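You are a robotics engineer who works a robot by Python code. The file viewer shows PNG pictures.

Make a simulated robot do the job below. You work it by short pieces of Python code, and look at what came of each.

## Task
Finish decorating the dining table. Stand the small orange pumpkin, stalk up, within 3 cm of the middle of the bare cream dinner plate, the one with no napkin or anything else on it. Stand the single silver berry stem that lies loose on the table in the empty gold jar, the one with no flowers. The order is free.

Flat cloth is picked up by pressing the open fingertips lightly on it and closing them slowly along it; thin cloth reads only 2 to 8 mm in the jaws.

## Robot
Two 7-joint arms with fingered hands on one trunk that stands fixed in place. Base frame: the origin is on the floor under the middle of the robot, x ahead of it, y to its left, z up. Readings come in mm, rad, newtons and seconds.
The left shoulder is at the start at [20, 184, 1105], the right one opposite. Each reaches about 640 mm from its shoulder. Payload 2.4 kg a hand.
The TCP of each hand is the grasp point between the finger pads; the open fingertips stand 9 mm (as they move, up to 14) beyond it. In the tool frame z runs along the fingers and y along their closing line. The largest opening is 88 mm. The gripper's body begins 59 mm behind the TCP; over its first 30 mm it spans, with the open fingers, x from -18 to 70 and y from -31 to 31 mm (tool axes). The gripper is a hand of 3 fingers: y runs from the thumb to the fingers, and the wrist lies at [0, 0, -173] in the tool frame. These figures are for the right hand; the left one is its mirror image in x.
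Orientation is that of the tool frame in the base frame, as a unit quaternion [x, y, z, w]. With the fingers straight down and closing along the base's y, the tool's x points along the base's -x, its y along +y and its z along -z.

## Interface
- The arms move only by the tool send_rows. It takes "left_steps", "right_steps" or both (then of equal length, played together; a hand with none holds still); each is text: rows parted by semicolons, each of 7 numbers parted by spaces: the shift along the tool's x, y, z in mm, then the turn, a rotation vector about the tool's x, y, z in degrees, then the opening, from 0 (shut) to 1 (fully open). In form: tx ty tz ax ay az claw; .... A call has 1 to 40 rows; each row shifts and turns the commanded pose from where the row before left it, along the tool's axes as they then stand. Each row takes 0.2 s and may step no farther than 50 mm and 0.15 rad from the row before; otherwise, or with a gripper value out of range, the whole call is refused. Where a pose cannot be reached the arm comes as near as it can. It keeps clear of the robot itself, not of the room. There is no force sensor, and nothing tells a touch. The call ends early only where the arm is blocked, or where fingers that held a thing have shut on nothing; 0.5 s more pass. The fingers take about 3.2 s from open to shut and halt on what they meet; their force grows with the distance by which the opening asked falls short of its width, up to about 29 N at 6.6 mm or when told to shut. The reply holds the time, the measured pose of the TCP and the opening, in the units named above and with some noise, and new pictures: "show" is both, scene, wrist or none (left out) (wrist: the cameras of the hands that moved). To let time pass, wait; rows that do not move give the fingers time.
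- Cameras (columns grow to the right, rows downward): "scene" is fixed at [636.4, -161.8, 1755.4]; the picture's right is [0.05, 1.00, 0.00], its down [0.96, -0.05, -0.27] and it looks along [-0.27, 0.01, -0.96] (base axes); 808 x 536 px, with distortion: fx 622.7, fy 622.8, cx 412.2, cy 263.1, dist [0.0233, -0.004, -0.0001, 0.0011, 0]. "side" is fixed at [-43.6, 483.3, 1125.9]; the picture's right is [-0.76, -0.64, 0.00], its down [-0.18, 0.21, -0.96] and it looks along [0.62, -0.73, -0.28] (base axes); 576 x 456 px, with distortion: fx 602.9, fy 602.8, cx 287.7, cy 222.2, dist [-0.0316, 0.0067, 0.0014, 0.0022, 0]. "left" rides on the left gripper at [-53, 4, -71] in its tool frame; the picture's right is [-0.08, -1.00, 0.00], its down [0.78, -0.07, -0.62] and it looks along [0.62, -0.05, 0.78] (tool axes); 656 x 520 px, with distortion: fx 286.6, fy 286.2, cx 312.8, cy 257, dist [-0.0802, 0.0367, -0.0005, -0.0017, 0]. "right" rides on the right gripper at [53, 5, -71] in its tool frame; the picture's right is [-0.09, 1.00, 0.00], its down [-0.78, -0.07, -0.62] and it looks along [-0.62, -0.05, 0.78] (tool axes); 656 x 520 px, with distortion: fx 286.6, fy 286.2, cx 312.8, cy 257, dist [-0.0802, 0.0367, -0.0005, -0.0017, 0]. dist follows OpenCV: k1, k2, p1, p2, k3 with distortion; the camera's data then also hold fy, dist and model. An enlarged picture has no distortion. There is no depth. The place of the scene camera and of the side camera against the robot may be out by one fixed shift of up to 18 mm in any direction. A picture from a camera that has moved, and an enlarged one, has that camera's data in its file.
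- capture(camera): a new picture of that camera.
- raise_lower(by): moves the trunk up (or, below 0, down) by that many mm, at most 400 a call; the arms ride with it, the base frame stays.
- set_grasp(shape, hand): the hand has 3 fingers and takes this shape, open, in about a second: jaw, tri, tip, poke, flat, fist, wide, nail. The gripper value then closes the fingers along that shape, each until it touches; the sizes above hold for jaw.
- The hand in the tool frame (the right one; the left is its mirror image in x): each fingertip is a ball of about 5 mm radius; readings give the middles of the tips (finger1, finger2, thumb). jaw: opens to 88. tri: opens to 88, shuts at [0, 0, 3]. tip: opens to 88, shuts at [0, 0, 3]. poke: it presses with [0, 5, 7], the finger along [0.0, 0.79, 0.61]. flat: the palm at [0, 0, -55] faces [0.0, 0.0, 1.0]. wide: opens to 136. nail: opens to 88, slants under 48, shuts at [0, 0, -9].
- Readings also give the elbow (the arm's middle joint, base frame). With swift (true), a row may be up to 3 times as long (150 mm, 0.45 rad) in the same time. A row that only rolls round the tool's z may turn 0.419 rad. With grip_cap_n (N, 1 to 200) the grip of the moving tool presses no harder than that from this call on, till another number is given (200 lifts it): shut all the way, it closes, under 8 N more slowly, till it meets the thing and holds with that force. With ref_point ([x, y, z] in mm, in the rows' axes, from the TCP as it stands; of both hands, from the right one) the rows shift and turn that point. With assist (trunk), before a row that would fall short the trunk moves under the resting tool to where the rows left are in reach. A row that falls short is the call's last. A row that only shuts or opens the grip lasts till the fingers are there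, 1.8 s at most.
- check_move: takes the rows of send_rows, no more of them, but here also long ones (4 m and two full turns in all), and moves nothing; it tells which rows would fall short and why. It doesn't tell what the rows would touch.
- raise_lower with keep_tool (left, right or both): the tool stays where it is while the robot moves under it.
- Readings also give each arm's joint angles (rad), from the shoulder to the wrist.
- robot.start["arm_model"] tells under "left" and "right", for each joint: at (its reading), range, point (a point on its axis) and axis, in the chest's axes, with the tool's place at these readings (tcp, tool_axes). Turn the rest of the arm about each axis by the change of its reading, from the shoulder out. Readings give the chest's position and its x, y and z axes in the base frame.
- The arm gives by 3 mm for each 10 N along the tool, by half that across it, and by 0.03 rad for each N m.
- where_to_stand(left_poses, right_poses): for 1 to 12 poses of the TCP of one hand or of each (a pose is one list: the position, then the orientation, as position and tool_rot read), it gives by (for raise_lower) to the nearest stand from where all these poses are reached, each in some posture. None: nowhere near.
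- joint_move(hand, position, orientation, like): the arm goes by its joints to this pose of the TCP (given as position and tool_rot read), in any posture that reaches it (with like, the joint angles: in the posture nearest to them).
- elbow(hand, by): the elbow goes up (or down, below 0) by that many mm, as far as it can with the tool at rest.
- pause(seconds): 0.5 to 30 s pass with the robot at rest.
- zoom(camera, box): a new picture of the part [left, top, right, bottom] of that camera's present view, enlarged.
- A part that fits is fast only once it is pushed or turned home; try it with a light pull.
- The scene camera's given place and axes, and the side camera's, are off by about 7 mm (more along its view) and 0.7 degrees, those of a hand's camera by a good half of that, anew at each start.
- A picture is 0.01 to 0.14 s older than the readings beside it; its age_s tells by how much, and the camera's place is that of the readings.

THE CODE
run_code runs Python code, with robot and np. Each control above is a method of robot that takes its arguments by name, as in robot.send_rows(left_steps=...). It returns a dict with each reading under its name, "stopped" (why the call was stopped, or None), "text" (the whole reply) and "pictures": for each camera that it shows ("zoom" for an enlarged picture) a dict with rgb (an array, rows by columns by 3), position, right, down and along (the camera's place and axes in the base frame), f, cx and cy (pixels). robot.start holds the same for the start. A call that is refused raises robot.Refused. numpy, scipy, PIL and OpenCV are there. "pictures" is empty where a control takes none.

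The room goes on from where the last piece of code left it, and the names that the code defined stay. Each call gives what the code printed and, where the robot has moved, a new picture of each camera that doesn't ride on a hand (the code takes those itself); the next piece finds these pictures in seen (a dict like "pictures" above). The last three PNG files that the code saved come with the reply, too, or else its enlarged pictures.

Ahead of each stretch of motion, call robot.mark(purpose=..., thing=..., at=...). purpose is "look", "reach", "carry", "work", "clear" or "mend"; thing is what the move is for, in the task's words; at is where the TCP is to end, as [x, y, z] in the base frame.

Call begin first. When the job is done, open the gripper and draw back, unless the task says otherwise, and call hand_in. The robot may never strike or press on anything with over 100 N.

Request:
begin()

```text
The code runs in /workdir/runs/start0.
time_s: 0.0
left_position: [375.3, 106.7, 1076.6]
left_tool_rot: [0.0, 1.0, 0.0, 0.0]
left_grip_width: 87.8
left_shape: jaw
left_fingertips: [[-8.0, 49.0, 1.8], [8.1, 48.3, 3.2], [-0.1, -50.4, 3.0]]
left_joint angles: [2.62, -0.188, 0.086, 1.356, 0.126, -1.246, 1.698]
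left_elbow: [159.7, 138.6, 1295.2]
right_position: [321.8, -201.6, 1033.9]
right_tool_rot: [-0.001, 1.0, 0.0, 0.0]
right_grip_width: 88.1
right_shape: jaw
right_fingertips: [[7.4, 49.3, 3.8], [-8.3, 49.2, 4.3], [-0.7, -49.7, 2.6]]
right_joint angles: [2.77, 0.208, 0.099, 1.847, -0.281, -0.956, -1.388]
right_elbow: [127.1, -230.6, 1314.8]
trunk travel left (down, up): [-318.0, 512.0]
chest position: [0.7, 0.1, 1104.5]
chest axes: [[1.0, -0.0002, -0.0002], [0.0002, 1.0, 0.0001], [0.0002, -0.0001, 1.0]]
at 0 s; pictures: scene, side
```

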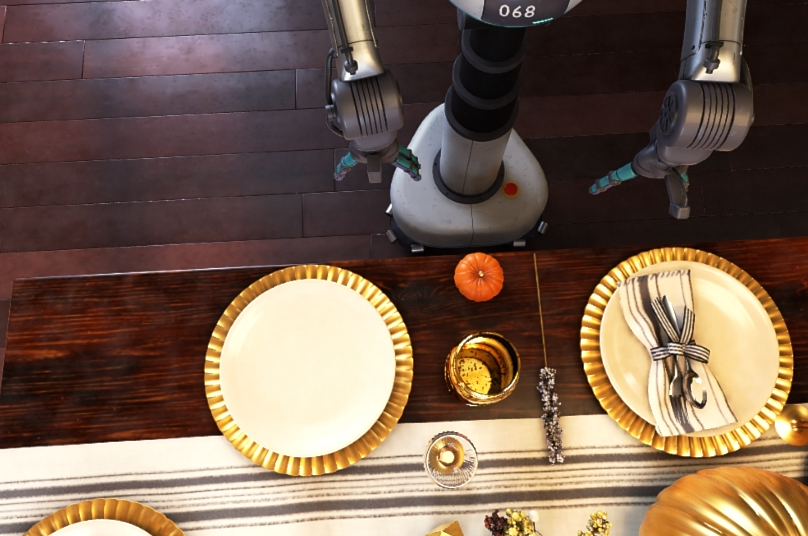

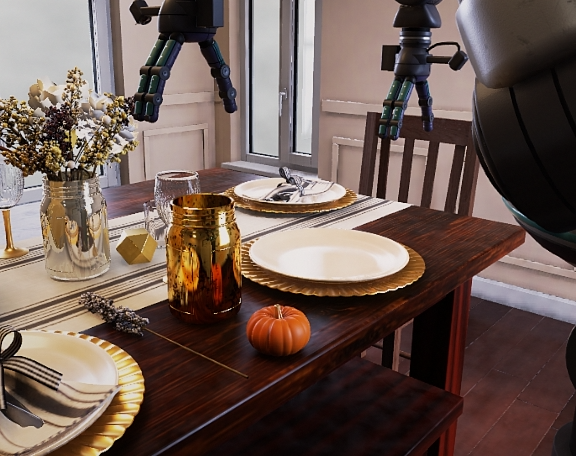

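```python
import numpy as np, cv2, json
from PIL import Image
print(robot.start.keys())
for k,v in robot.start['pictures'].items():
    print(k,{a:b for a,b in v.items() if a!='rgb'})
print(robot.start['arm_model'])
P={}
for c in ['scene','side','left','right']:
    r=robot.capture(camera=c)
    P[c]=r['pictures'][c]
    print(c,{a:b for a,b in P[c].items() if a!='rgb'})
Image.fromarray(P['left']['rgb']).save('l.png')
Image.fromarray(P['right']['rgb']).save('r.png')
```

```text
dict_keys(['stopped', 'text', 'time_s', 'left_position', 'left_tool_rot', 'left_grip_width', 'left_shape', 'left_fingertips', 'left_joint angles', 'left_elbow', 'right_position', 'right_tool_rot', 'right_grip_width', 'right_shape', 'right_fingertips', 'right_joint angles', 'right_elbow', 'trunk travel left (down, up)', 'chest position', 'chest axes', 'pictures', 'arm_model'])
scene {'position': array([ 636.4, -161.8, 1755.4]), 'right': array([0.0498, 0.9988, 0.    ]), 'down': array([ 0.9627, -0.048 , -0.2664]), 'along': array([-0.2661,  0.0133, -0.9638]), 'f': 622.7, 'cx': 412.2, 'cy': 263.1, 'fy': 622.8, 'dist': array([ 0.0233, -0.004 , -0.0001,  0.0011,  0.    ]), 'model': 'radial', 'age_s': 0.099}
right {'position': array([ 269.7, -197.1, 1104.5]), 'right': array([8.400e-02, 9.965e-01, 1.000e-04]), 'down': array([ 0.7803, -0.0658,  0.6219]), 'along': array([ 0.6197, -0.0522, -0.783 ]), 'f': 286.6, 'cx': 312.8, 'cy': 257.0, 'fy': 286.2, 'dist': array([-0.0802,  0.0367, -0.0005, -0.0017,  0.    ]), 'model': 'radial', 'age_s': 0.049}
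left {'position': array([ 428.9,  112.1, 1147.4]), 'right': array([ 8.550e-02, -9.963e-01,  9.000e-04]), 'down': array([-0.78  , -0.0664,  0.6223]), 'along': array([-0.62  , -0.0539, -0.7828]), 'f': 286.6, 'cx': 312.8, 'cy': 257.0, 'fy': 286.2, 'dist': array([-0.0802,  0.0367, -0.0005, -0.0017,  0.    ]), 'model': 'radial', 'age_s': 0.032}
side {'position': array([ -43.6,  483.3, 1125.9]), 'right': array([-0.7648, -0.6443,  0.    ]), 'down': array([-0.1784,  0.2117, -0.9609]), 'along': array([ 0.6191, -0.7349, -0.2769]), 'f': 602.9, 'cx': 287.7, 'cy': 222.2, 'fy': 602.8, 'dist': array([-0.0316,  0.0067,  0.0014,  0.0022,  0.    ]), 'model': 'radial', 'age_s': 0.1}
{'left': {'at': [2.61904, -0.1878, 0.08482, 1.35612, 0.12566, -1.24704, 1.69873], 'range': [[-1.15192, 2.96706], [-0.40143, 2.56563], [-2.56563, 2.56563], [0.03491, 2.51327], [-2.86234, 2.86234], [-2.00713, 2.00713], [-3.00197, 3.00197]], 'point': [[19.7, 123.2, 0.2], [19.7, 184.4, 0.2], [54.9, 171.0, 61.3], [159.4, 137.5, 190.5], [233.6, 124.7, 192.7], [374.8, 106.5, 145.0], [374.8, 106.5, 90.0]], 'axis': [[0.0, -1.0, 0.0001], [-0.8666, 0.0, 0.4989], [-0.4901, 0.1867, -0.8514], [0.1663, 0.9789, 0.1189], [-0.9404, 0.1211, 0.3178], [-0.1278, -0.9918, 0.0], [-0.0004, 0.0, 1.0]], 'slides': [False, False, False, False, False, False, False], 'tcp': [374.9, 106.5, -28.1], 'tool_axes': [[-1.0, 0.0002, -0.0004], [0.0002, 1.0, 0.0], [0.0004, 0.0, -1.0]]}, 'right': {'at': [2.77054, 0.20682, 0.09948, 1.84586, -0.281, -0.95609, -1.38684], 'range': [[-1.15192, 2.96706], [-0.40143, 2.56563], [-2.56563, 2.56563], [0.03491, 2.51327], [-2.86234, 2.86234], [-2.00713, 2.00713], [-3.00197, 3.00197]], 'point': [[19.7, -123.1, 0.2], [19.7, -184.3, 0.2], [45.2, -199.0, 65.7], [129.1, -230.8, 209.5], [201.4, -224.8, 189.3], [322.0, -202.4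, 102.7], [322.0, -202.4, 47.7]], 'axis': [[0.0, -1.0, 0.0001], [0.932, 0.0, -0.3624], [0.3547, -0.2053, 0.9122], [-0.0184, 0.9739, 0.2264], [0.8033, 0.1492, -0.5766], [0.1828, -0.9832, 0.0002], [0.0003, -0.0001, -1.0]], 'slides': [False, False, False, False, False, False, False], 'tcp': [322.1, -202.4, -70.3], 'tool_axes': [[-1.0, 0.0002, -0.0003], [0.0002, 1.0, -0.0001], [0.0003, -0.0001, -1.0]]}}
scene {'position': array([ 636.4, -161.8, 1755.4]), 'right': array([0.0498, 0.9988, 0.    ]), 'down': array([ 0.9627, -0.048 , -0.2664]), 'along': array([-0.2661,  0.0133, -0.9638]), 'f': 622.7, 'cx': 412.2, 'cy': 263.1, 'fy': 622.8, 'dist': array([ 0.0233, -0.004 , -0.0001,  0.0011,  0.    ]), 'model': 'radial', 'age_s': 0.099}
side {'position': array([ -43.6,  483.3, 1125.9]), 'right': array([-0.7648, -0.6443,  0.    ]), 'down': array([-0.1784,  0.2117, -0.9609]), 'along': array([ 0.6191, -0.7349, -0.2769]), 'f': 602.9, 'cx': 287.7, 'cy': 222.2, 'fy': 602.8, 'dist': array([-0.0316,  0.0067,  0.0014,  0.0022,  0.    ]), 'model': 'radial', 'age_s': 0.1}
left {'position': array([ 428.9,  112.1, 1147.4]), 'right': array([ 8.550e-02, -9.963e-01,  9.000e-04]), 'down': array([-0.78  , -0.0664,  0.6223]), 'along': array([-0.62  , -0.0539, -0.7828]), 'f': 286.6, 'cx': 312.8, 'cy': 257.0, 'fy': 286.2, 'dist': array([-0.0802,  0.0367, -0.0005, -0.0017,  0.    ]), 'model': 'radial', 'age_s': 0.032}
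right {'position': array([ 269.7, -197.1, 1104.5]), 'right': array([8.400e-02, 9.965e-01, 1.000e-04]), 'down': array([ 0.7803, -0.0658,  0.6219]), 'along': array([ 0.6197, -0.0522, -0.783 ]), 'f': 286.6, 'cx': 312.8, 'cy': 257.0, 'fy': 286.2, 'dist': array([-0.0802,  0.0367, -0.0005, -0.0017,  0.    ]), 'model': 'radial', 'age_s': 0.049}
at 0 s; pictures: l.png, r.png
```

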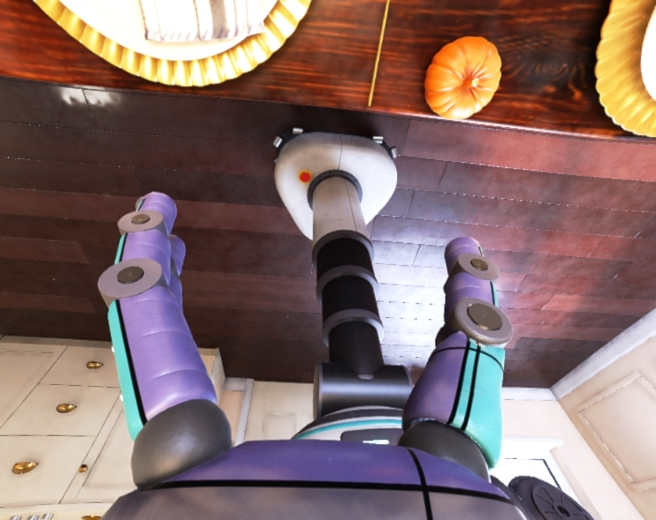

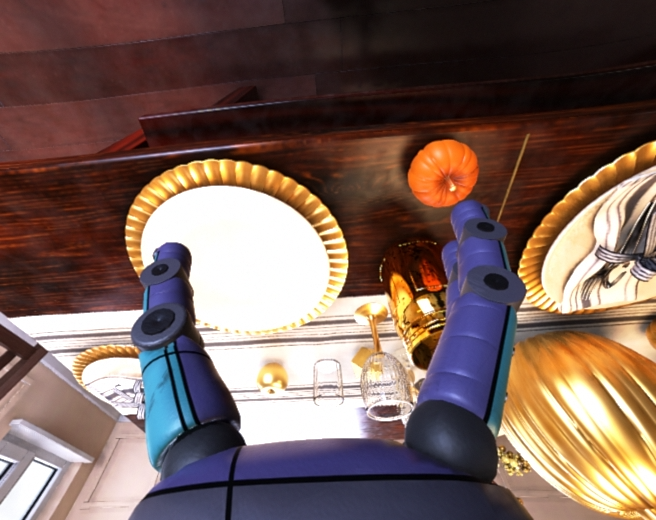

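```python
Z={}
def zoom(c,box,name):
    r=robot.zoom(camera=c,box=box)
    p=r['pictures']['zoom']
    Z[name]=p
    Image.fromarray(p['rgb']).save(name+'.png')
    print(name,p['rgb'].shape,{a:b for a,b in p.items() if a!='rgb'})
    return p
zoom('scene',[420,235,600,415],'sc1')
zoom('scene',[480,345,620,485],'sc2')
zoom('side',[60,170,330,400],'sd1')
```

```text
sc1 (539, 808, 3) {'position': array([ 636.4, -161.8, 1755.4]), 'right': array([0.0498, 0.9988, 0.    ]), 'down': array([ 0.9627, -0.048 , -0.2664]), 'along': array([-0.2661,  0.0133, -0.9638]), 'f': 1865.9, 'cx': 111.7, 'cy': 84.1, 'age_s': 0.099}
sc2 (539, 808, 3) {'position': array([ 636.4, -161.8, 1755.4]), 'right': array([0.0498, 0.9988, 0.    ]), 'down': array([ 0.9627, -0.048 , -0.2664]), 'along': array([-0.2661,  0.0133, -0.9638]), 'f': 2403.6, 'cx': -125.8, 'cy': -315.0, 'age_s': 0.099}
sd1 (454, 576, 3) {'position': array([ -43.6,  483.3, 1125.9]), 'right': array([-0.7648, -0.6443,  0.    ]), 'down': array([-0.1784,  0.2117, -0.9609]), 'along': array([ 0.6191, -0.7349, -0.2769]), 'f': 1182.0, 'cx': 471.7, 'cy': 103.3, 'age_s': 0.1}
at 0 s; pictures: sc1.png, sc2.png, sd1.png
```

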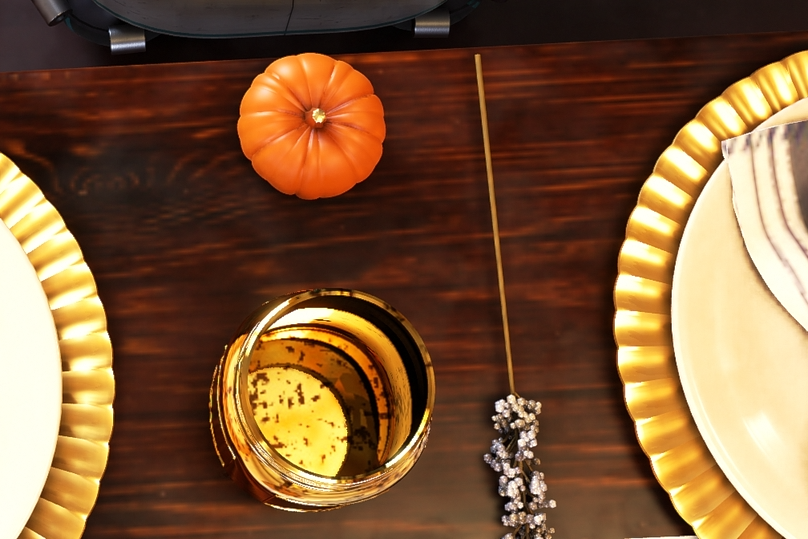

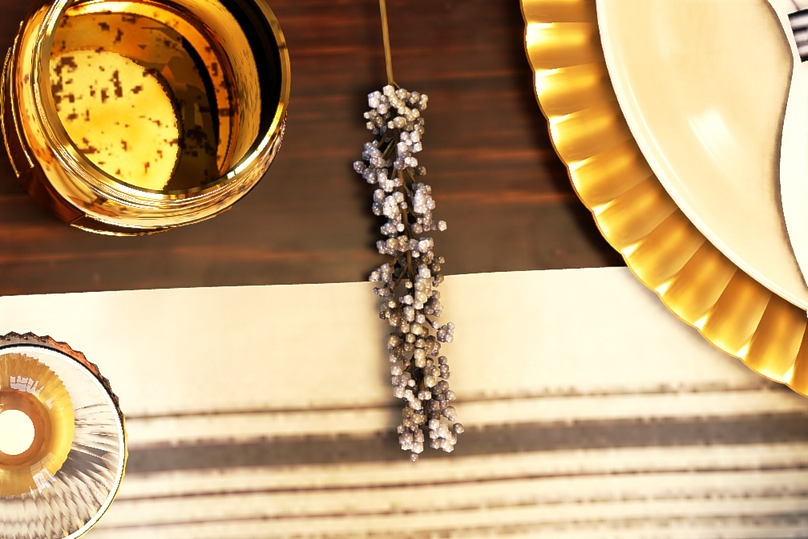

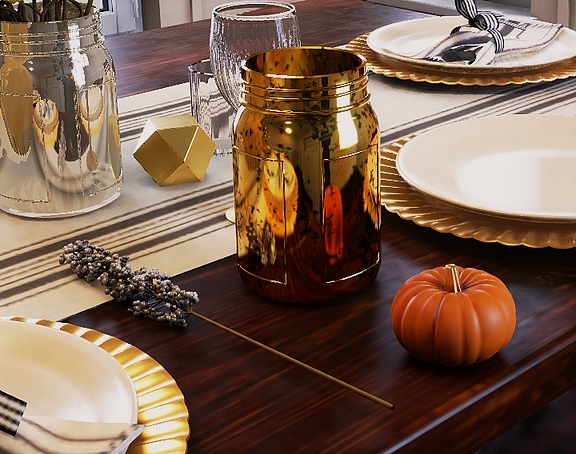

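```python
zoom('left',[340,0,520,140],'l1')
zoom('right',[390,110,560,245],'r1')
zoom('side',[200,285,330,390],'sd2')
```

```text
l1 (521, 656, 3) {'position': array([ 428.9,  112.1, 1147.4]), 'right': array([ 8.550e-02, -9.963e-01,  9.000e-04]), 'down': array([-0.78  , -0.0664,  0.6223]), 'along': array([-0.62  , -0.0539, -0.7828]), 'f': 989.6, 'cx': -95.5, 'cy': 929.9, 'age_s': 0.032}
r1 (521, 656, 3) {'position': array([ 269.7, -197.1, 1104.5]), 'right': array([8.400e-02, 9.965e-01, 1.000e-04]), 'down': array([ 0.7803, -0.0658,  0.6219]), 'along': array([ 0.6197, -0.0522, -0.783 ]), 'f': 1033.2, 'cx': -280.3, 'cy': 560.0, 'age_s': 0.049}
sd2 (454, 576, 3) {'position': array([ -43.6,  483.3, 1125.9]), 'right': array([-0.7648, -0.6443,  0.    ]), 'down': array([-0.1784,  0.2117, -0.9609]), 'along': array([ 0.6191, -0.7349, -0.2769]), 'f': 2598.2, 'cx': 386.6, 'cy': -270.8, 'age_s': 0.1}
at 0 s; pictures: l1.png, r1.png, sd2.png
```

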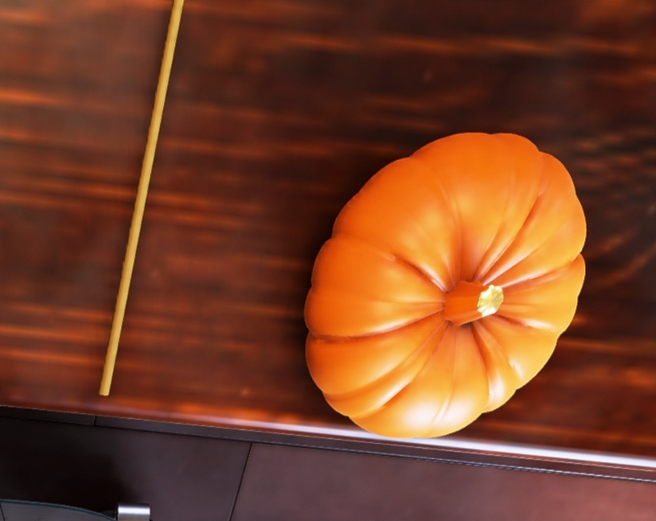

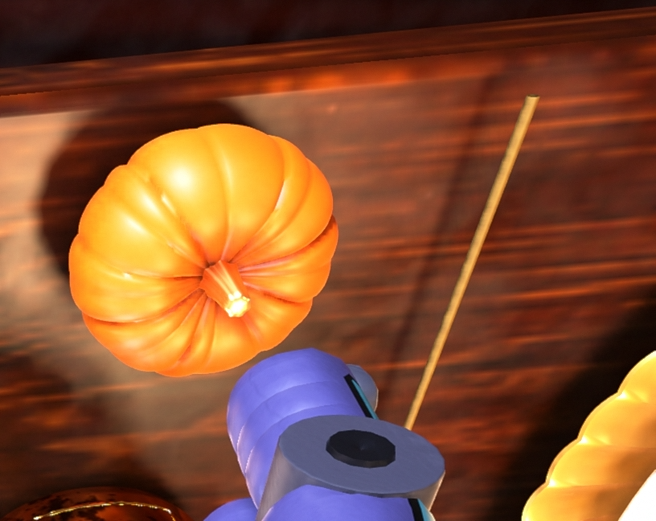

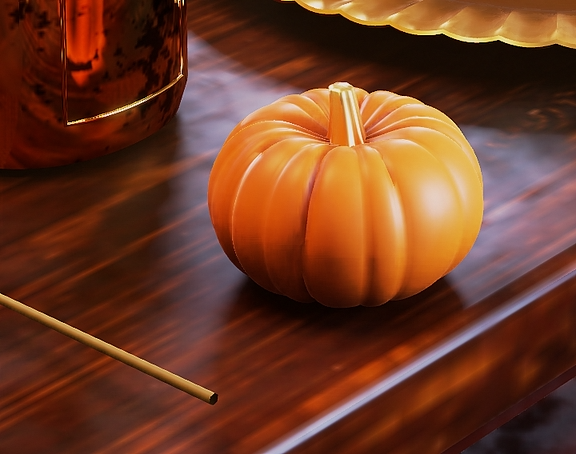

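```python
def ray(p,u,v):
    f=p['f']; fy=p.get('fy',f)
    if 'dist' in p and p['dist'] is not None:
        K=np.array([[f,0,p['cx']],[0,fy,p['cy']],[0,0,1]])
        x,y=cv2.undistortPointsIter(np.array([[[u,v]]],float),K,np.array(p['dist'],float),None,None,(3,100,1e-9))[0,0]
    else:
        x=(u-p['cx'])/f;y=(v-p['cy'])/fy
    d=np.array(p['right'])*x+np.array(p['down'])*y+np.array(p['along'])
    return np.array(p['position'],float),d/np.linalg.norm(d)
def tri(*rays):
    A=np.zeros((3,3));b=np.zeros(3)
    for o,d in rays:
        M=np.eye(3)-np.outer(d,d);A+=M;b+=M@o
    X=np.linalg.solve(A,b)
    res=[np.round((np.eye(3)-np.outer(d,d))@(o-X),1) for o,d in rays]
    return X,res
def onz(r,z):
    o,d=r; return o+d*(z-o[2])/d[2]
def proj(p,X):
    X=np.array(X,float)-np.array(p['position'])
    x=X@np.array(p['right']);y=X@np.array(p['down']);z=X@np.array(p['along'])
    x/=z;y/=z
    if 'dist' in p and p['dist'] is not None:
        k1,k2,p1,p2,k3=p['dist'];r2=x*x+y*y;s=1+k1*r2+k2*r2*r2+k3*r2**3
        x,y=x*s+2*p1*x*y+p2*(r2+2*x*x),y*s+p1*(r2+2*y*y)+2*p2*x*y
    return np.array([p['cx']+p['f']*x,p['cy']+p.get('fy',p['f'])*y])
np.set_printoptions(precision=1,suppress=True)
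stalk=[ray(Z['sc1'],318,116),ray(Z['sd2'],341,86),ray(Z['l1'],490,300),ray(Z['r1'],237,306)]
end=[ray(Z['sc1'],478,55),ray(Z['sd2'],213,398),ray(Z['l1'],104,394),ray(Z['r1'],533,97)]
for n,rs in [('stalk',stalk),('end',end)]:
    print(n,tri(*rs))
    print(' fixed',tri(*rs[:2]),' hands',tri(*rs[2:]))
print('berry start',tri(ray(Z['sc1'],512,393),ray(Z['sd1'],191,311)))
print('berry tip',tri(ray(Z['sc2'],425,455),ray(Z['sd1'],62,254)))
```

```text
stalk (array([409.8, -48.5, 820.5]), [array([-8.4,  5. ,  2.7]), array([ 5.9,  7.2, -3.4]), array([-0.9, -4.9,  2.6]), array([ 3.5, -7.3, -1.9])])
 fixed (array([405.5, -39.1, 821.5]), [array([-4.5, -4.2,  0.6]), array([ 4.5,  4.2, -0.6])])  hands (array([410.4, -55.8, 820.5]), [array([-1.7,  1. , -0.4]), array([ 1.7, -1. ,  0.4])])
end (array([370.2,  46.8, 775.8]), [array([-9.7,  5.1,  3.8]), array([ 6. ,  7.9, -2.5]), array([-0.9, -7. ,  1.5]), array([ 4.5, -6. , -2.9])])
 fixed (array([365. ,  56.6, 779.1]), [array([-4.6, -4.7,  0.3]), array([ 4.6,  4.7, -0.3])])  hands (array([371.3,  38.8, 777.4]), [array([-2. ,  1.1,  0.1]), array([ 2. , -1.1, -0.1])])
berry start (array([547.7,  56.3, 780.1]), [array([-4.3, -5.4, -0.8]), array([4.3, 5.4, 0.8])])
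berry tip (array([692.1,  57.9, 780. ]), [array([-5.7, -8.4, -2.1]), array([5.7, 8.4, 2.1])])
at 0 s; pictures: none, as the robot has not moved
```

```python
zoom('scene',[315,115,450,205],'scR')
zoom('scene',[570,140,705,230],'scL')
zoom('side',[115,25,255,135],'sdL')
```

```text
scR (539, 808, 3) {'position': array([ 636.4, -161.8, 1755.4]), 'right': array([0., 1., 0.]), 'down': array([ 1. , -0. , -0.3]), 'along': array([-0.3,  0. , -1. ]), 'f': 3727.9, 'cx': 581.9, 'cy': 885.8, 'age_s': 0.099}
scL (539, 808, 3) {'position': array([ 636.4, -161.8, 1755.4]), 'right': array([0., 1., 0.]), 'down': array([ 1. , -0. , -0.3]), 'along': array([-0.3,  0. , -1. ]), 'f': 3737.0, 'cx': -940.8, 'cy': 736.2, 'age_s': 0.099}
sdL (454, 576, 3) {'position': array([ -43.6,  483.3, 1125.9]), 'right': array([-0.8, -0.6,  0. ]), 'down': array([-0.2,  0.2, -1. ]), 'along': array([ 0.6, -0.7, -0.3]), 'f': 2452.9, 'cx': 709.2, 'cy': 809.6, 'age_s': 0.1}
at 0 s; pictures: scR.png, scL.png, sdL.png
```

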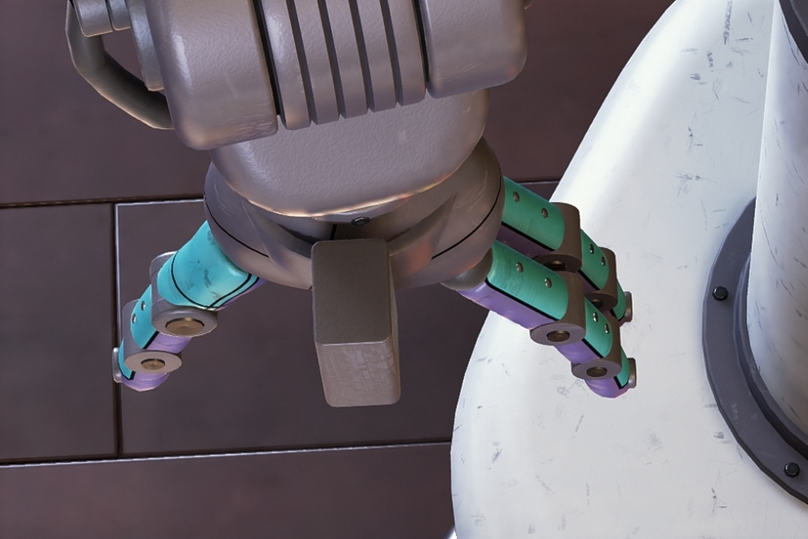

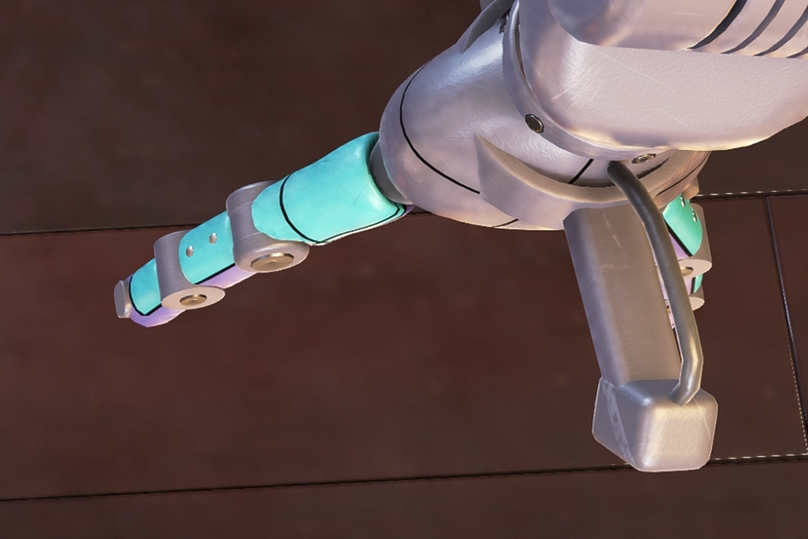

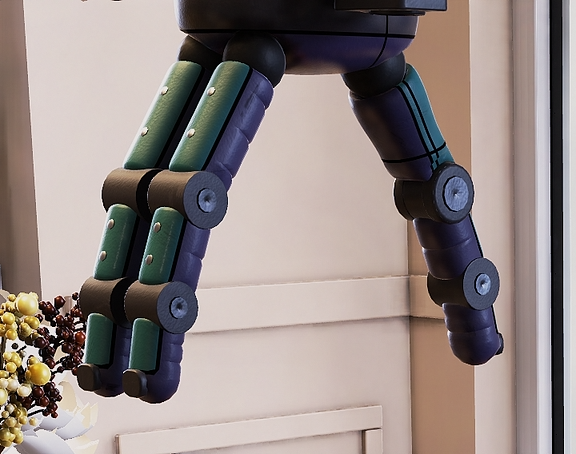

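```python
zoom('side',[355,65,460,148],'sdR')
zoom('side',[120,185,290,330],'sdJ')
zoom('scene',[415,322,550,412],'scJ')
```

```text
sdR (454, 576, 3) {'position': array([ -43.6,  483.3, 1125.9]), 'right': array([-0.8, -0.6,  0. ]), 'down': array([-0.2,  0.2, -1. ]), 'along': array([ 0.6, -0.7, -0.3]), 'f': 3272.5, 'cx': -363.8, 'cy': 857.5, 'age_s': 0.1}
sdJ (454, 576, 3) {'position': array([ -43.6,  483.3, 1125.9]), 'right': array([-0.8, -0.6,  0. ]), 'down': array([-0.2,  0.2, -1. ]), 'along': array([ 0.6, -0.7, -0.3]), 'f': 1882.4, 'cx': 547.4, 'cy': 116.6, 'age_s': 0.1}
scJ (539, 808, 3) {'position': array([ 636.4, -161.8, 1755.4]), 'right': array([0., 1., 0.]), 'down': array([ 1. , -0. , -0.3]), 'along': array([-0.3,  0. , -1. ]), 'f': 3730.3, 'cx': -16.3, 'cy': -352.3, 'age_s': 0.099}
at 0 s; pictures: sdR.png, sdJ.png, scJ.png
```

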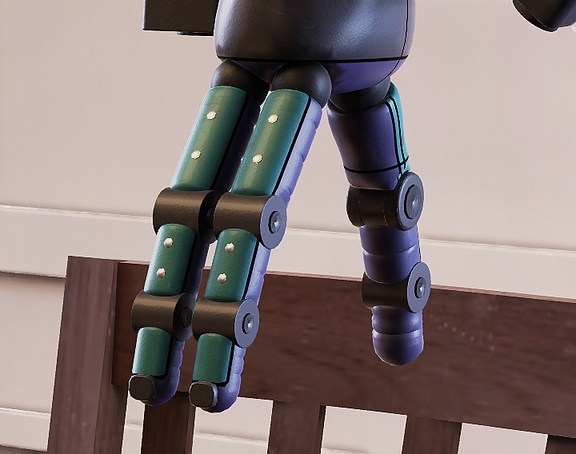

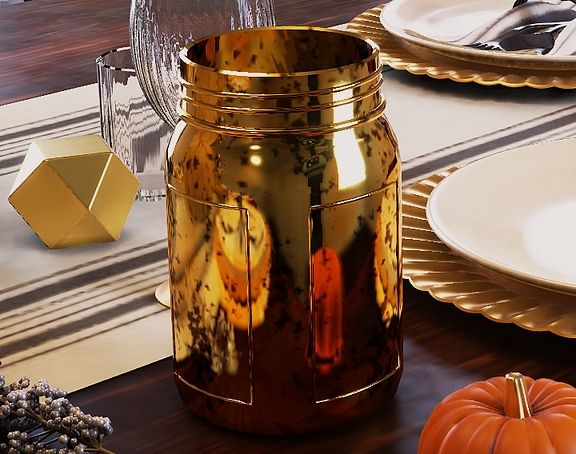

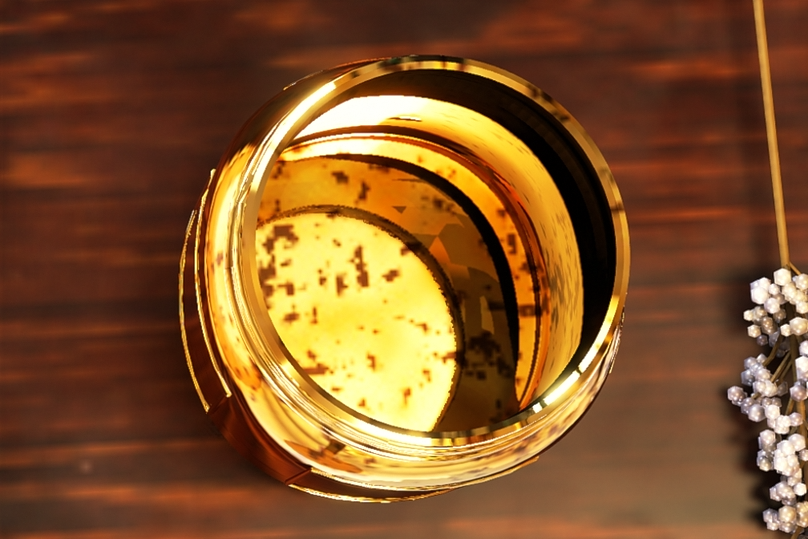

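```python
def zoom(c,box,name,save=True):
    r=robot.zoom(camera=c,box=box)
    p=r['pictures']['zoom']
    Z[name]=p
    if save: Image.fromarray(p['rgb']).save(name+'.png')
    return p
from scipy.spatial.transform import Rotation as Rot
S=robot.start
def pose(r,h): return np.array(r[h+'_position'],float),Rot.from_quat(r[h+'_tool_rot'])
tips_t=np.array([[8,49,3],[-8,49,3],[0,-50,3.]])
def draw(p,pts,name,rad=None):
    im=p['rgb'].copy()
    for X in pts:
        u=proj(p,X)
        cv2.circle(im,(int(round(u[0])),int(round(u[1]))),2,(0,255,0),-1)
        if rad:
            d=np.array(X)-p['position']; dn=d/np.linalg.norm(d)
            a=np.cross(dn,[0.3,0.5,0.8]);a/=np.linalg.norm(a);b=np.cross(dn,a)
            q=np.array([proj(p,np.array(X)+rad*(np.cos(t)*a+np.sin(t)*b)) for t in np.linspace(0,2*np.pi,40)])
            cv2.polylines(im,[q.round().astype(np.int32)],True,(0,255,0),1)
    Image.fromarray(im).save(name+'.png')
pl,Rl=pose(S,'left');pr,Rr=pose(S,'right')
draw(zoom('left',[90,60,530,410],'lt',False),pl+Rl.apply(tips_t),'lt',5)
draw(zoom('right',[100,60,540,410],'rt',False),pr+Rr.apply(tips_t),'rt',5)
zoom('scene',[140,255,480,485],'scP')
```

```text
at 0 s; pictures: lt.png, rt.png, scP.png
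```

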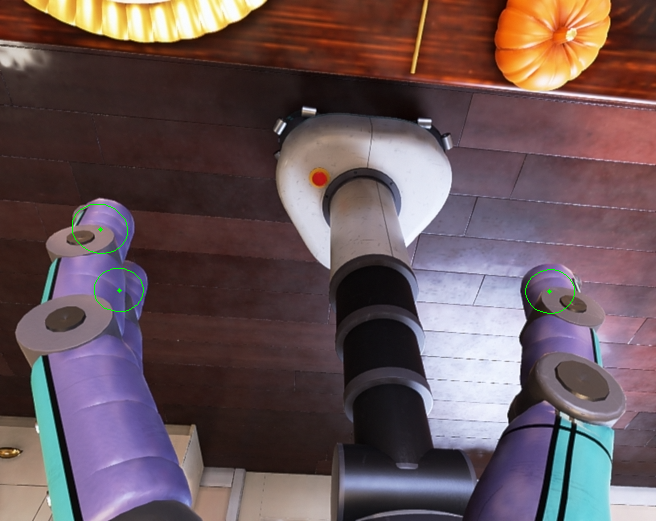

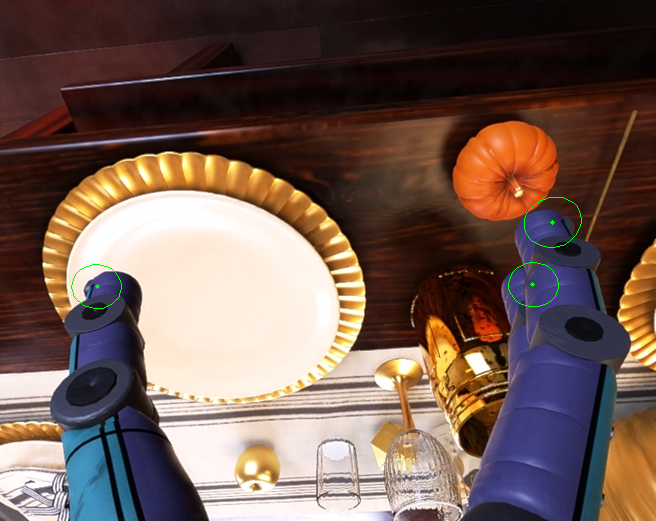

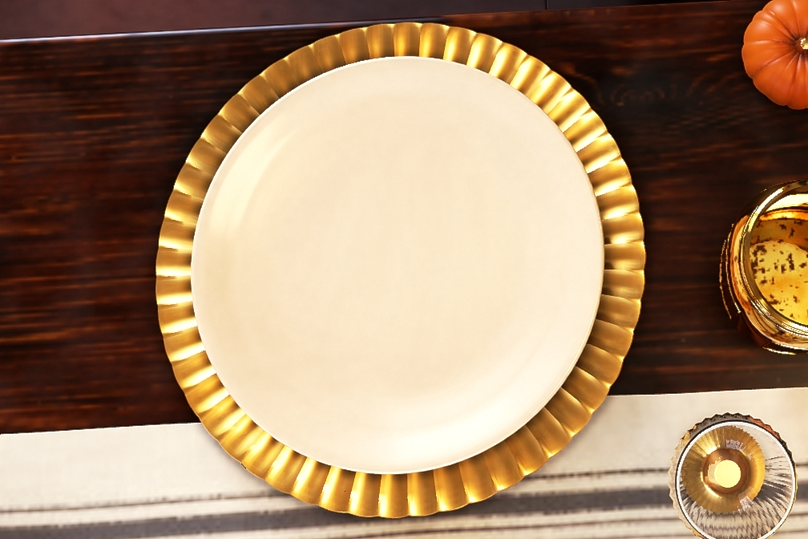

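```python
zoom('side',[230,190,440,330],'sdP')
zoom('right',[110,140,370,345],'rP')
zoom('side',[65,265,265,400],'sdS')
```

```text
at 0 s; pictures: sdP.png, rP.png, sdS.png
```

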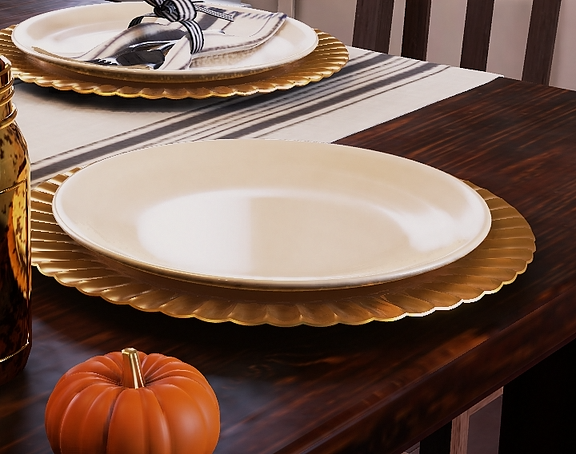

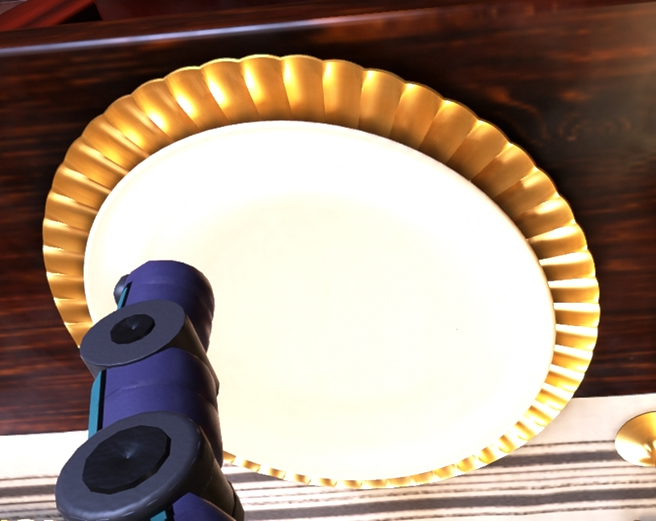

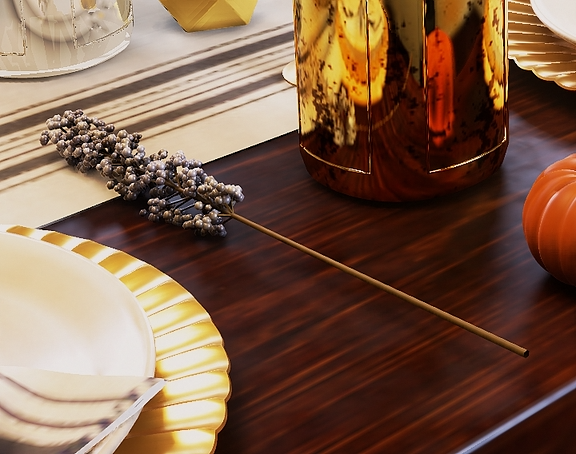

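```python
from scipy.optimize import least_squares
camof=lambda n:'scene' if n.startswith('sc') else 'side' if n.startswith('sd') else 'left' if n.startswith('l') else 'right'
Z['sc0']=P['scene'];Z['sd0']=P['side'];Z['l0']=P['left'];Z['r0']=P['right']
cams=['scene','side','left','right']
def corr(p,c6):
    # c6 in the camera's own axes: shift (3), rotvec deg (3)
    q=dict(p)
    M=np.array([p['right'],p['down'],p['along']],float).T
    q['position']=np.array(p['position'],float)+M@c6[:3]
    M2=M@Rot.from_rotvec(np.radians(c6[3:])).as_matrix()
    q['right'],q['down'],q['along']=M2.T
    return q
TL=pl+Rl.apply(tips_t);TR=pr+Rr.apply(tips_t)
known=[('sdL',TL[1],(108,377),5),('sdL',TL[0],(156,379),4),('sdL',TL[2],(474,341),4),
('sdR',TR[1],(157,383),4),('sdR',TR[0],(216,389),4),('sdR',TR[2],(398,342),4),
('scR',TR[2],(145,366),5),('scR',TR[1],(607,373),5),('scL',TL[2],(155,300),6),
('lt',TL[1],(105,225),5),('lt',TL[0],(121,285),5),('lt',TL[2],(549,288),5),
('rt',TR[0],(546,235),5),('rt',TR[1],(528,291),5),('rt',TR[2],(113,295),5)]
pts={'stalk':[('sc1',318,116),('sd2',341,86),('l1',490,300),('r1',237,306)],
'end':[('sc1',478,55),('sd2',213,398),('l1',104,394),('r1',533,97)],
'fork':[('scJ',786,264),('sdS',231,213)]}
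circ={'plate':[('scP',[(400,56),(191,265),(605,262),(400,474),(252,118),(547,118),(252,413),(544,412)]),
               ('sdP',[(52,207),(491,218),(260,139),(120,155),(400,157),(280,284),(150,268),(420,270)]),
               ('rP',[(283,121),(84,270),(555,320),(380,480),(150,155),(450,170),(500,438)])],
      'jar':[('scJ',[(432,56),(631,255),(243,240),(440,446),(574,114),(300,112),(575,388),(299,388)]),
             ('sdJ',[(179,54),(381,50),(280,26),(280,77)])]}
runner=[('scP',[(5,433),(195,423),(612,396),(805,387)]),('sc2',[(5,296),(360,279),(620,266)]),('sdS',[(45,226),(295,131)]),('sdP',[(335,142),(500,77)]),('rP',[(3,434),(85,430),(578,397),(653,393)])]
x0=np.r_[np.zeros(24),np.zeros(3),[410,-55,820],[371,39,777],[548,40,778],[530,-335,790,135],[540,-55,930,45],[617,0,762]]
def res(x):
    C={c:x[6*i:6*i+6] for i,c in enumerate(cams)}
    Q={n:corr(p,C[camof(n)]) for n,p in Z.items()}
    r=[]
    sh=x[24:27]
    r+=list(sh/10)
    for c in cams[:2]:
        M=np.array([P[c]['right'],P[c]['down'],P[c]['along']])
        r+=list((C[c][:3]-M@sh)/np.array([4,4,7]))+list(C[c][3:]/0.45)
    for c in cams[2:]:
        r+=list(C[c][:3]/np.array([2.2,2.2,3.5]))+list(C[c][3:]/0.27)
    for n,X,uv,s in known: r+=list((proj(Q[n],X)-uv)/s)
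    for i,(k,o) in enumerate(pts.items()):
        X=x[27+3*i:30+3*i]
        for n,u,v in o: r+=list((proj(Q[n],X)-[u,v])/2)
    for i,(k,o) in enumerate(circ.items()):
        c=x[36+4*i:40+4*i]
        for n,l in o:
            for u,v in l:
                X=onz(ray(Q[n],u,v),c[2]);d=X[:2]-c[:2];d/=np.linalg.norm(d)
                Y=np.r_[c[:2]+c[3]*d,c[2]];t=np.r_[-d[1],d[0],0]
                a=proj(Q[n],Y);b=proj(Q[n],Y+t)-a;b/=np.linalg.norm(b)
                e=a-[u,v]
                r.append((e[0]*b[1]-e[1]*b[0])/2)
    a,b,z=x[44:47]
    for n,l in runner:
        A=proj(Q[n],[a,0,z]);B=proj(Q[n],[a-200*b,-200,z])-A;B/=np.linalg.norm(B)
        for u,v in l:
            e=A-[u,v];r.append((e[0]*B[1]-e[1]*B[0])/2)
    return np.array(r)
sol=least_squares(res,x0);x=sol.x
sd=np.sqrt(np.diag(np.linalg.inv(sol.jac.T@sol.jac)))
np.set_printoptions(precision=2,suppress=True,linewidth=150)
CC={c:x[6*i:6*i+6] for i,c in enumerate(cams)}
print(CC,x[24:27]);print('pts',x[27:36].reshape(3,3),sd[27:36]);print('circ',x[36:44].reshape(2,4),sd[36:44]);print('runner',x[44:],sd[44:])
print(sol.fun)
def Q(n): return corr(Z[n],CC[camof(n)])
```

```text
{'scene': array([-10.99,  -4.24, -13.88,  -0.76,  -0.1 ,   0.21]), 'side': array([ 8.93, -8.68,  7.5 , -0.34,  0.25, -0.69]), 'left': array([-0.3 ,  0.87, -1.01,  0.13, -0.03, -0.11]), 'right': array([-1.24, -1.47, -4.68,  0.24,  0.03,  0.22])} [ -1.91 -10.36   7.91]
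pts [[409.39 -54.98 819.45]
 [369.74  40.57 776.17]
 [554.42  41.09 775.73]] [0.82 0.8  1.04 0.89 0.83 1.22 1.24 1.12 1.64]
circ [[ 533.75 -332.52  790.71  137.26]
 [ 558.89  -69.08  925.05   43.5 ]] [1.34 1.34 1.41 0.57 0.87 0.82 1.04 0.2 ]
runner [631.38  -0.   761.55] [1.38 0.   1.67]
[-0.19 -1.04  0.79 -0.14 -0.2  -0.95 -1.69 -0.22  0.46  0.2   0.19  0.46 -0.76  0.55 -1.54 -0.14  0.39 -0.29  0.47 -0.12 -0.4  -0.56 -0.67 -1.34
  0.91  0.12  0.82 -0.24 -0.98 -0.28 -0.13 -0.14  0.4  -0.82 -0.18  0.41  0.2   0.33  0.44 -0.36 -0.72  0.55  0.02 -0.28 -0.01 -0.    0.13  0.32
  0.27 -0.12  0.12 -0.37 -0.31 -0.23  0.16 -0.17  0.04  0.04 -0.16  0.22  0.38  0.27 -0.07  0.28  0.22 -0.7   0.32  0.08 -0.17 -0.47 -0.11  0.09
 -0.11  0.28  0.18  0.58  0.04  0.15  0.26 -0.11  0.24  1.99 -1.6  -2.08  1.78 -0.16  0.19  0.01 -0.46  0.18  0.03  0.16  0.22  0.09 -0.8  -0.43
  0.75  0.34 -0.43  0.5  -0.17  0.2  -0.05 -0.16  1.16 -1.3  -1.45  1.32  0.42  0.41  0.48  0.35 -0.59 -0.84  1.13  0.3   1.07 -0.24 -0.93 -0.45
 -0.13  0.59 -0.27  0.17 -0.4   0.61  0.25]
at 0 s; pictures: none, as the robot has not moved
```

```python
p=Q('sc1');im=p['rgb'].astype(int)
m=((im[...,0]>165)&(im[...,0]-im[...,2]>60)).astype(np.uint8);m[:, :225]=0;m[:,400:]=0;m[215:]=0
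m=cv2.morphologyEx(m,cv2.MORPH_CLOSE,np.ones((5,5)))
c=max(cv2.findContours(m,cv2.RETR_EXTERNAL,cv2.CHAIN_APPROX_NONE)[0],key=cv2.contourArea)[:,0]
W=np.array([onz(ray(p,*uv),787) for uv in c])
cen=W.mean(0);print(cen,W.min(0),W.max(0))
for a in range(0,180,15):
    d=np.array([np.cos(np.radians(a)),np.sin(np.radians(a)),0]);s=(W-cen)@d;print(a,round(s.min(),1),round(s.max(),1),round(np.ptp(s),1))
print('centre',tri(ray(Q('sc1'),311,126),ray(Q('sd2'),346,198),ray(Q('l1'),443,286),ray(Q('r1'),203,250)))
p=Q('sd2')
for uv in [(208,200),(484,200),(346,306),(346,90)]:
    o,d=ray(p,*uv);print(uv,o+d*((cen-o)@d))
print('tip',onz(ray(Q('sc2'),425,455),775),'berry start',onz(ray(Q('sc2'),369,95),778),onz(ray(Q('sc2'),428,98),778))
print('charger L edge',onz(ray(Q('sc1'),614,320),775))
print('glass',tri(ray(Q('sc0'),451,459),ray(Q('sd1'),254,12)))
print('flowers',tri(ray(Q('sc0'),597,522),ray(Q('sd0'),12,104)))
print('table edge',onz(ray(Q('sc1'),100,66),760),onz(ray(Q('sc1'),700,37),760))
print('charger', tri(ray(Q('scP'),402,270),ray(Q('sdP'),280,240)))
zoom('scene',[400,400,808,536],'scF')
zoom('side',[0,50,260,300],'sdF')
```

```text
[406.55 -54.84 787.  ] [366.03 -95.3  787.  ] [446.78 -15.36 787.  ]
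0 -40.5 40.2 80.7
15 -40.6 40.3 80.9
30 -40.7 39.8 80.6
45 -40.0 40.6 80.6
60 -39.9 40.5 80.4
75 -40.0 39.6 79.6
90 -40.5 39.5 79.9
105 -40.2 39.9 80.0
120 -39.5 40.2 79.7
135 -39.6 40.2 79.7
150 -39.9 40.2 80.0
165 -39.4 40.3 79.6
centre (array([407.27, -54.72, 785.24]), [array([-0.5, -0.3,  0.1]), array([-0.3,  0. , -0.5]), array([ 2.3, -1.2,  0.4]), array([-1.5,  1.4, -0. ])])
(208, 200) [435.36 -25.95 785.49]
(484, 200) [374.42 -78.69 785.96]
(346, 306) [396.31 -42.73 758.31]
(346, 90) [415.   -63.57 813.81]
tip [700.11  38.87 775.  ] berry start [559.19  30.95 778.  ] [561.67  54.85 778.  ]
charger L edge [519.02  99.03 775.  ]
glass (array([ 678.68, -126.5 ,  933.94]), [array([-0.9, -1.1, -0.1]), array([0.9, 1.1, 0.1])])
flowers (array([ 760.83,   50.76, 1042.48]), [array([-14.6, -28.6,  -9.7]), array([14.6, 28.6,  9.7])])
table edge [ 360.05 -167.38  760.  ] [361.25 170.72 760.  ]
charger (array([ 535.16, -338.37,  762.55]), [array([ 4.1,  3.4, -0.9]), array([-4.1, -3.4,  0.9])])
at 0 s; pictures: scF.png, sdF.png
```

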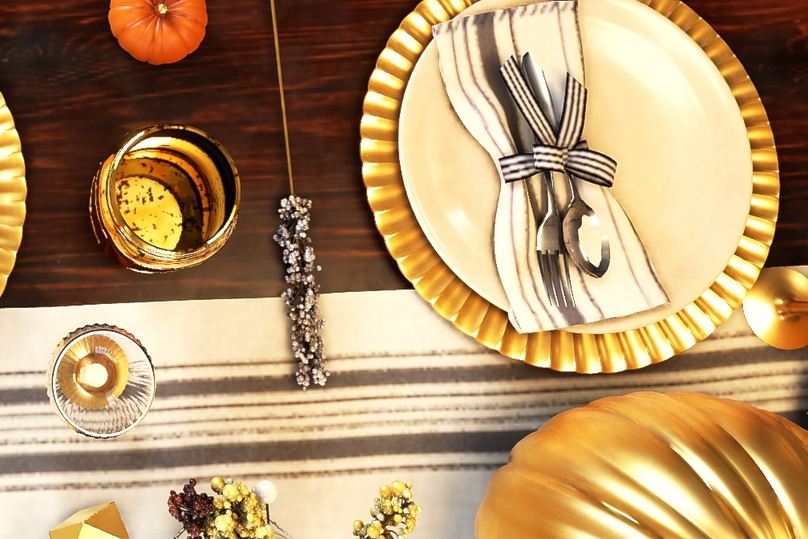

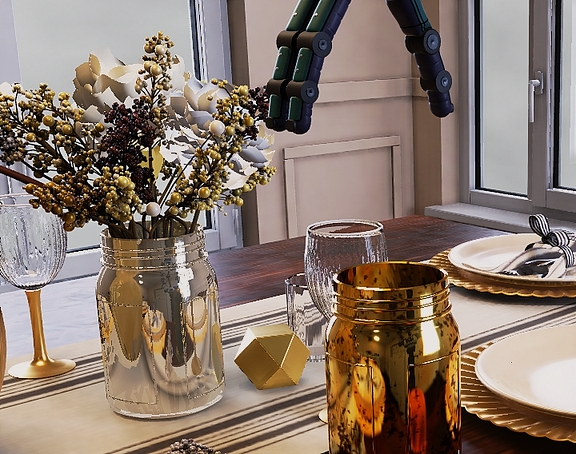

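```python
p=zoom('side',[265,215,395,305],'sdW',False)
g=p['rgb'].astype(float)
lo,hi=np.percentile(g[100:280,80:500],[1,99.5])
Image.fromarray(np.clip((g-lo)/(hi-lo)*255,0,255).astype(np.uint8)).resize((1152,908),Image.BICUBIC).save('sdW.png')
p=zoom('scene',[190,280,430,460],'scW',False)
g=cv2.GaussianBlur(p['rgb'].astype(float),(0,0),1.5)
lo,hi=np.percentile(g[120:420,250:560],[1,99.5],axis=(0,1))
Image.fromarray(np.clip((g-lo)/(hi-lo)*200+25,0,255).astype(np.uint8)).save('scW.png')
pc=np.array([533.75,-332.5])
for z in [766,769,772,775,778]:
    print(z,[round(np.linalg.norm(onz(ray(Q('sdP'),*uv),z)[:2]-pc),1) for uv in [(137,228),(250,189),(170,201),(160,257),(240,277)]])
print('block',tri(ray(Q('scR'),394,338),ray(Q('sd0'),381,46)),tri(ray(Q('scR'),400,402),ray(Q('sdR'),143,28)))
def ori(az,tilt,side=0):
    # fingers down, leaned forward by tilt, rolled about the heading by side, heading az
    R0=Rot.from_quat([0,1,0,0])
    return Rot.from_euler('z',az,degrees=True)*Rot.from_euler('x',side,degrees=True)*Rot.from_euler('y',-tilt,degrees=True)*R0
def PZ(p,R): return [float(v) for v in list(p)+list(R.as_quat())]
print(ori(0,23,-22).as_matrix())
r=robot.where_to_stand(right_poses=[PZ([408,-55,785],ori(5,33)),PZ([535,-333,797],ori(-12,33))],left_poses=[PZ([538,41,776],ori(0,25,-22)),PZ([523,-52,950],ori(-25,125)),PZ([540,-60,1120],ori(-25,115))])
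print(r['text'])
```

```text
766 [np.float64(85.4), np.float64(99.2), np.float64(94.6), np.float64(76.7), np.float64(68.8)]
769 [np.float64(84.0), np.float64(90.3), np.float64(88.3), np.float64(80.5), np.float64(76.2)]
772 [np.float64(83.4), np.float64(81.5), np.float64(82.4), np.float64(84.8), np.float64(83.5)]
775 [np.float64(83.6), np.float64(72.7), np.float64(77.1), np.float64(89.6), np.float64(91.0)]
778 [np.float64(84.6), np.float64(64.0), np.float64(72.4), np.float64(94.9), np.float64(98.4)]
block (array([ 363.66, -194.14, 1133.12]), [array([-0.6, -0.4,  0.3]), array([ 0.6,  0.4, -0.3])]) (array([ 363.52, -195.  , 1104.06]), [array([ 0.1,  0.1, -0.1]), array([-0.1, -0.1,  0.1])])
[[-0.92  0.    0.39]
 [-0.15  0.93 -0.34]
 [-0.36 -0.37 -0.85]]
by: None
at 0 s; pictures: scene, side, sdW.png, scW.png
```

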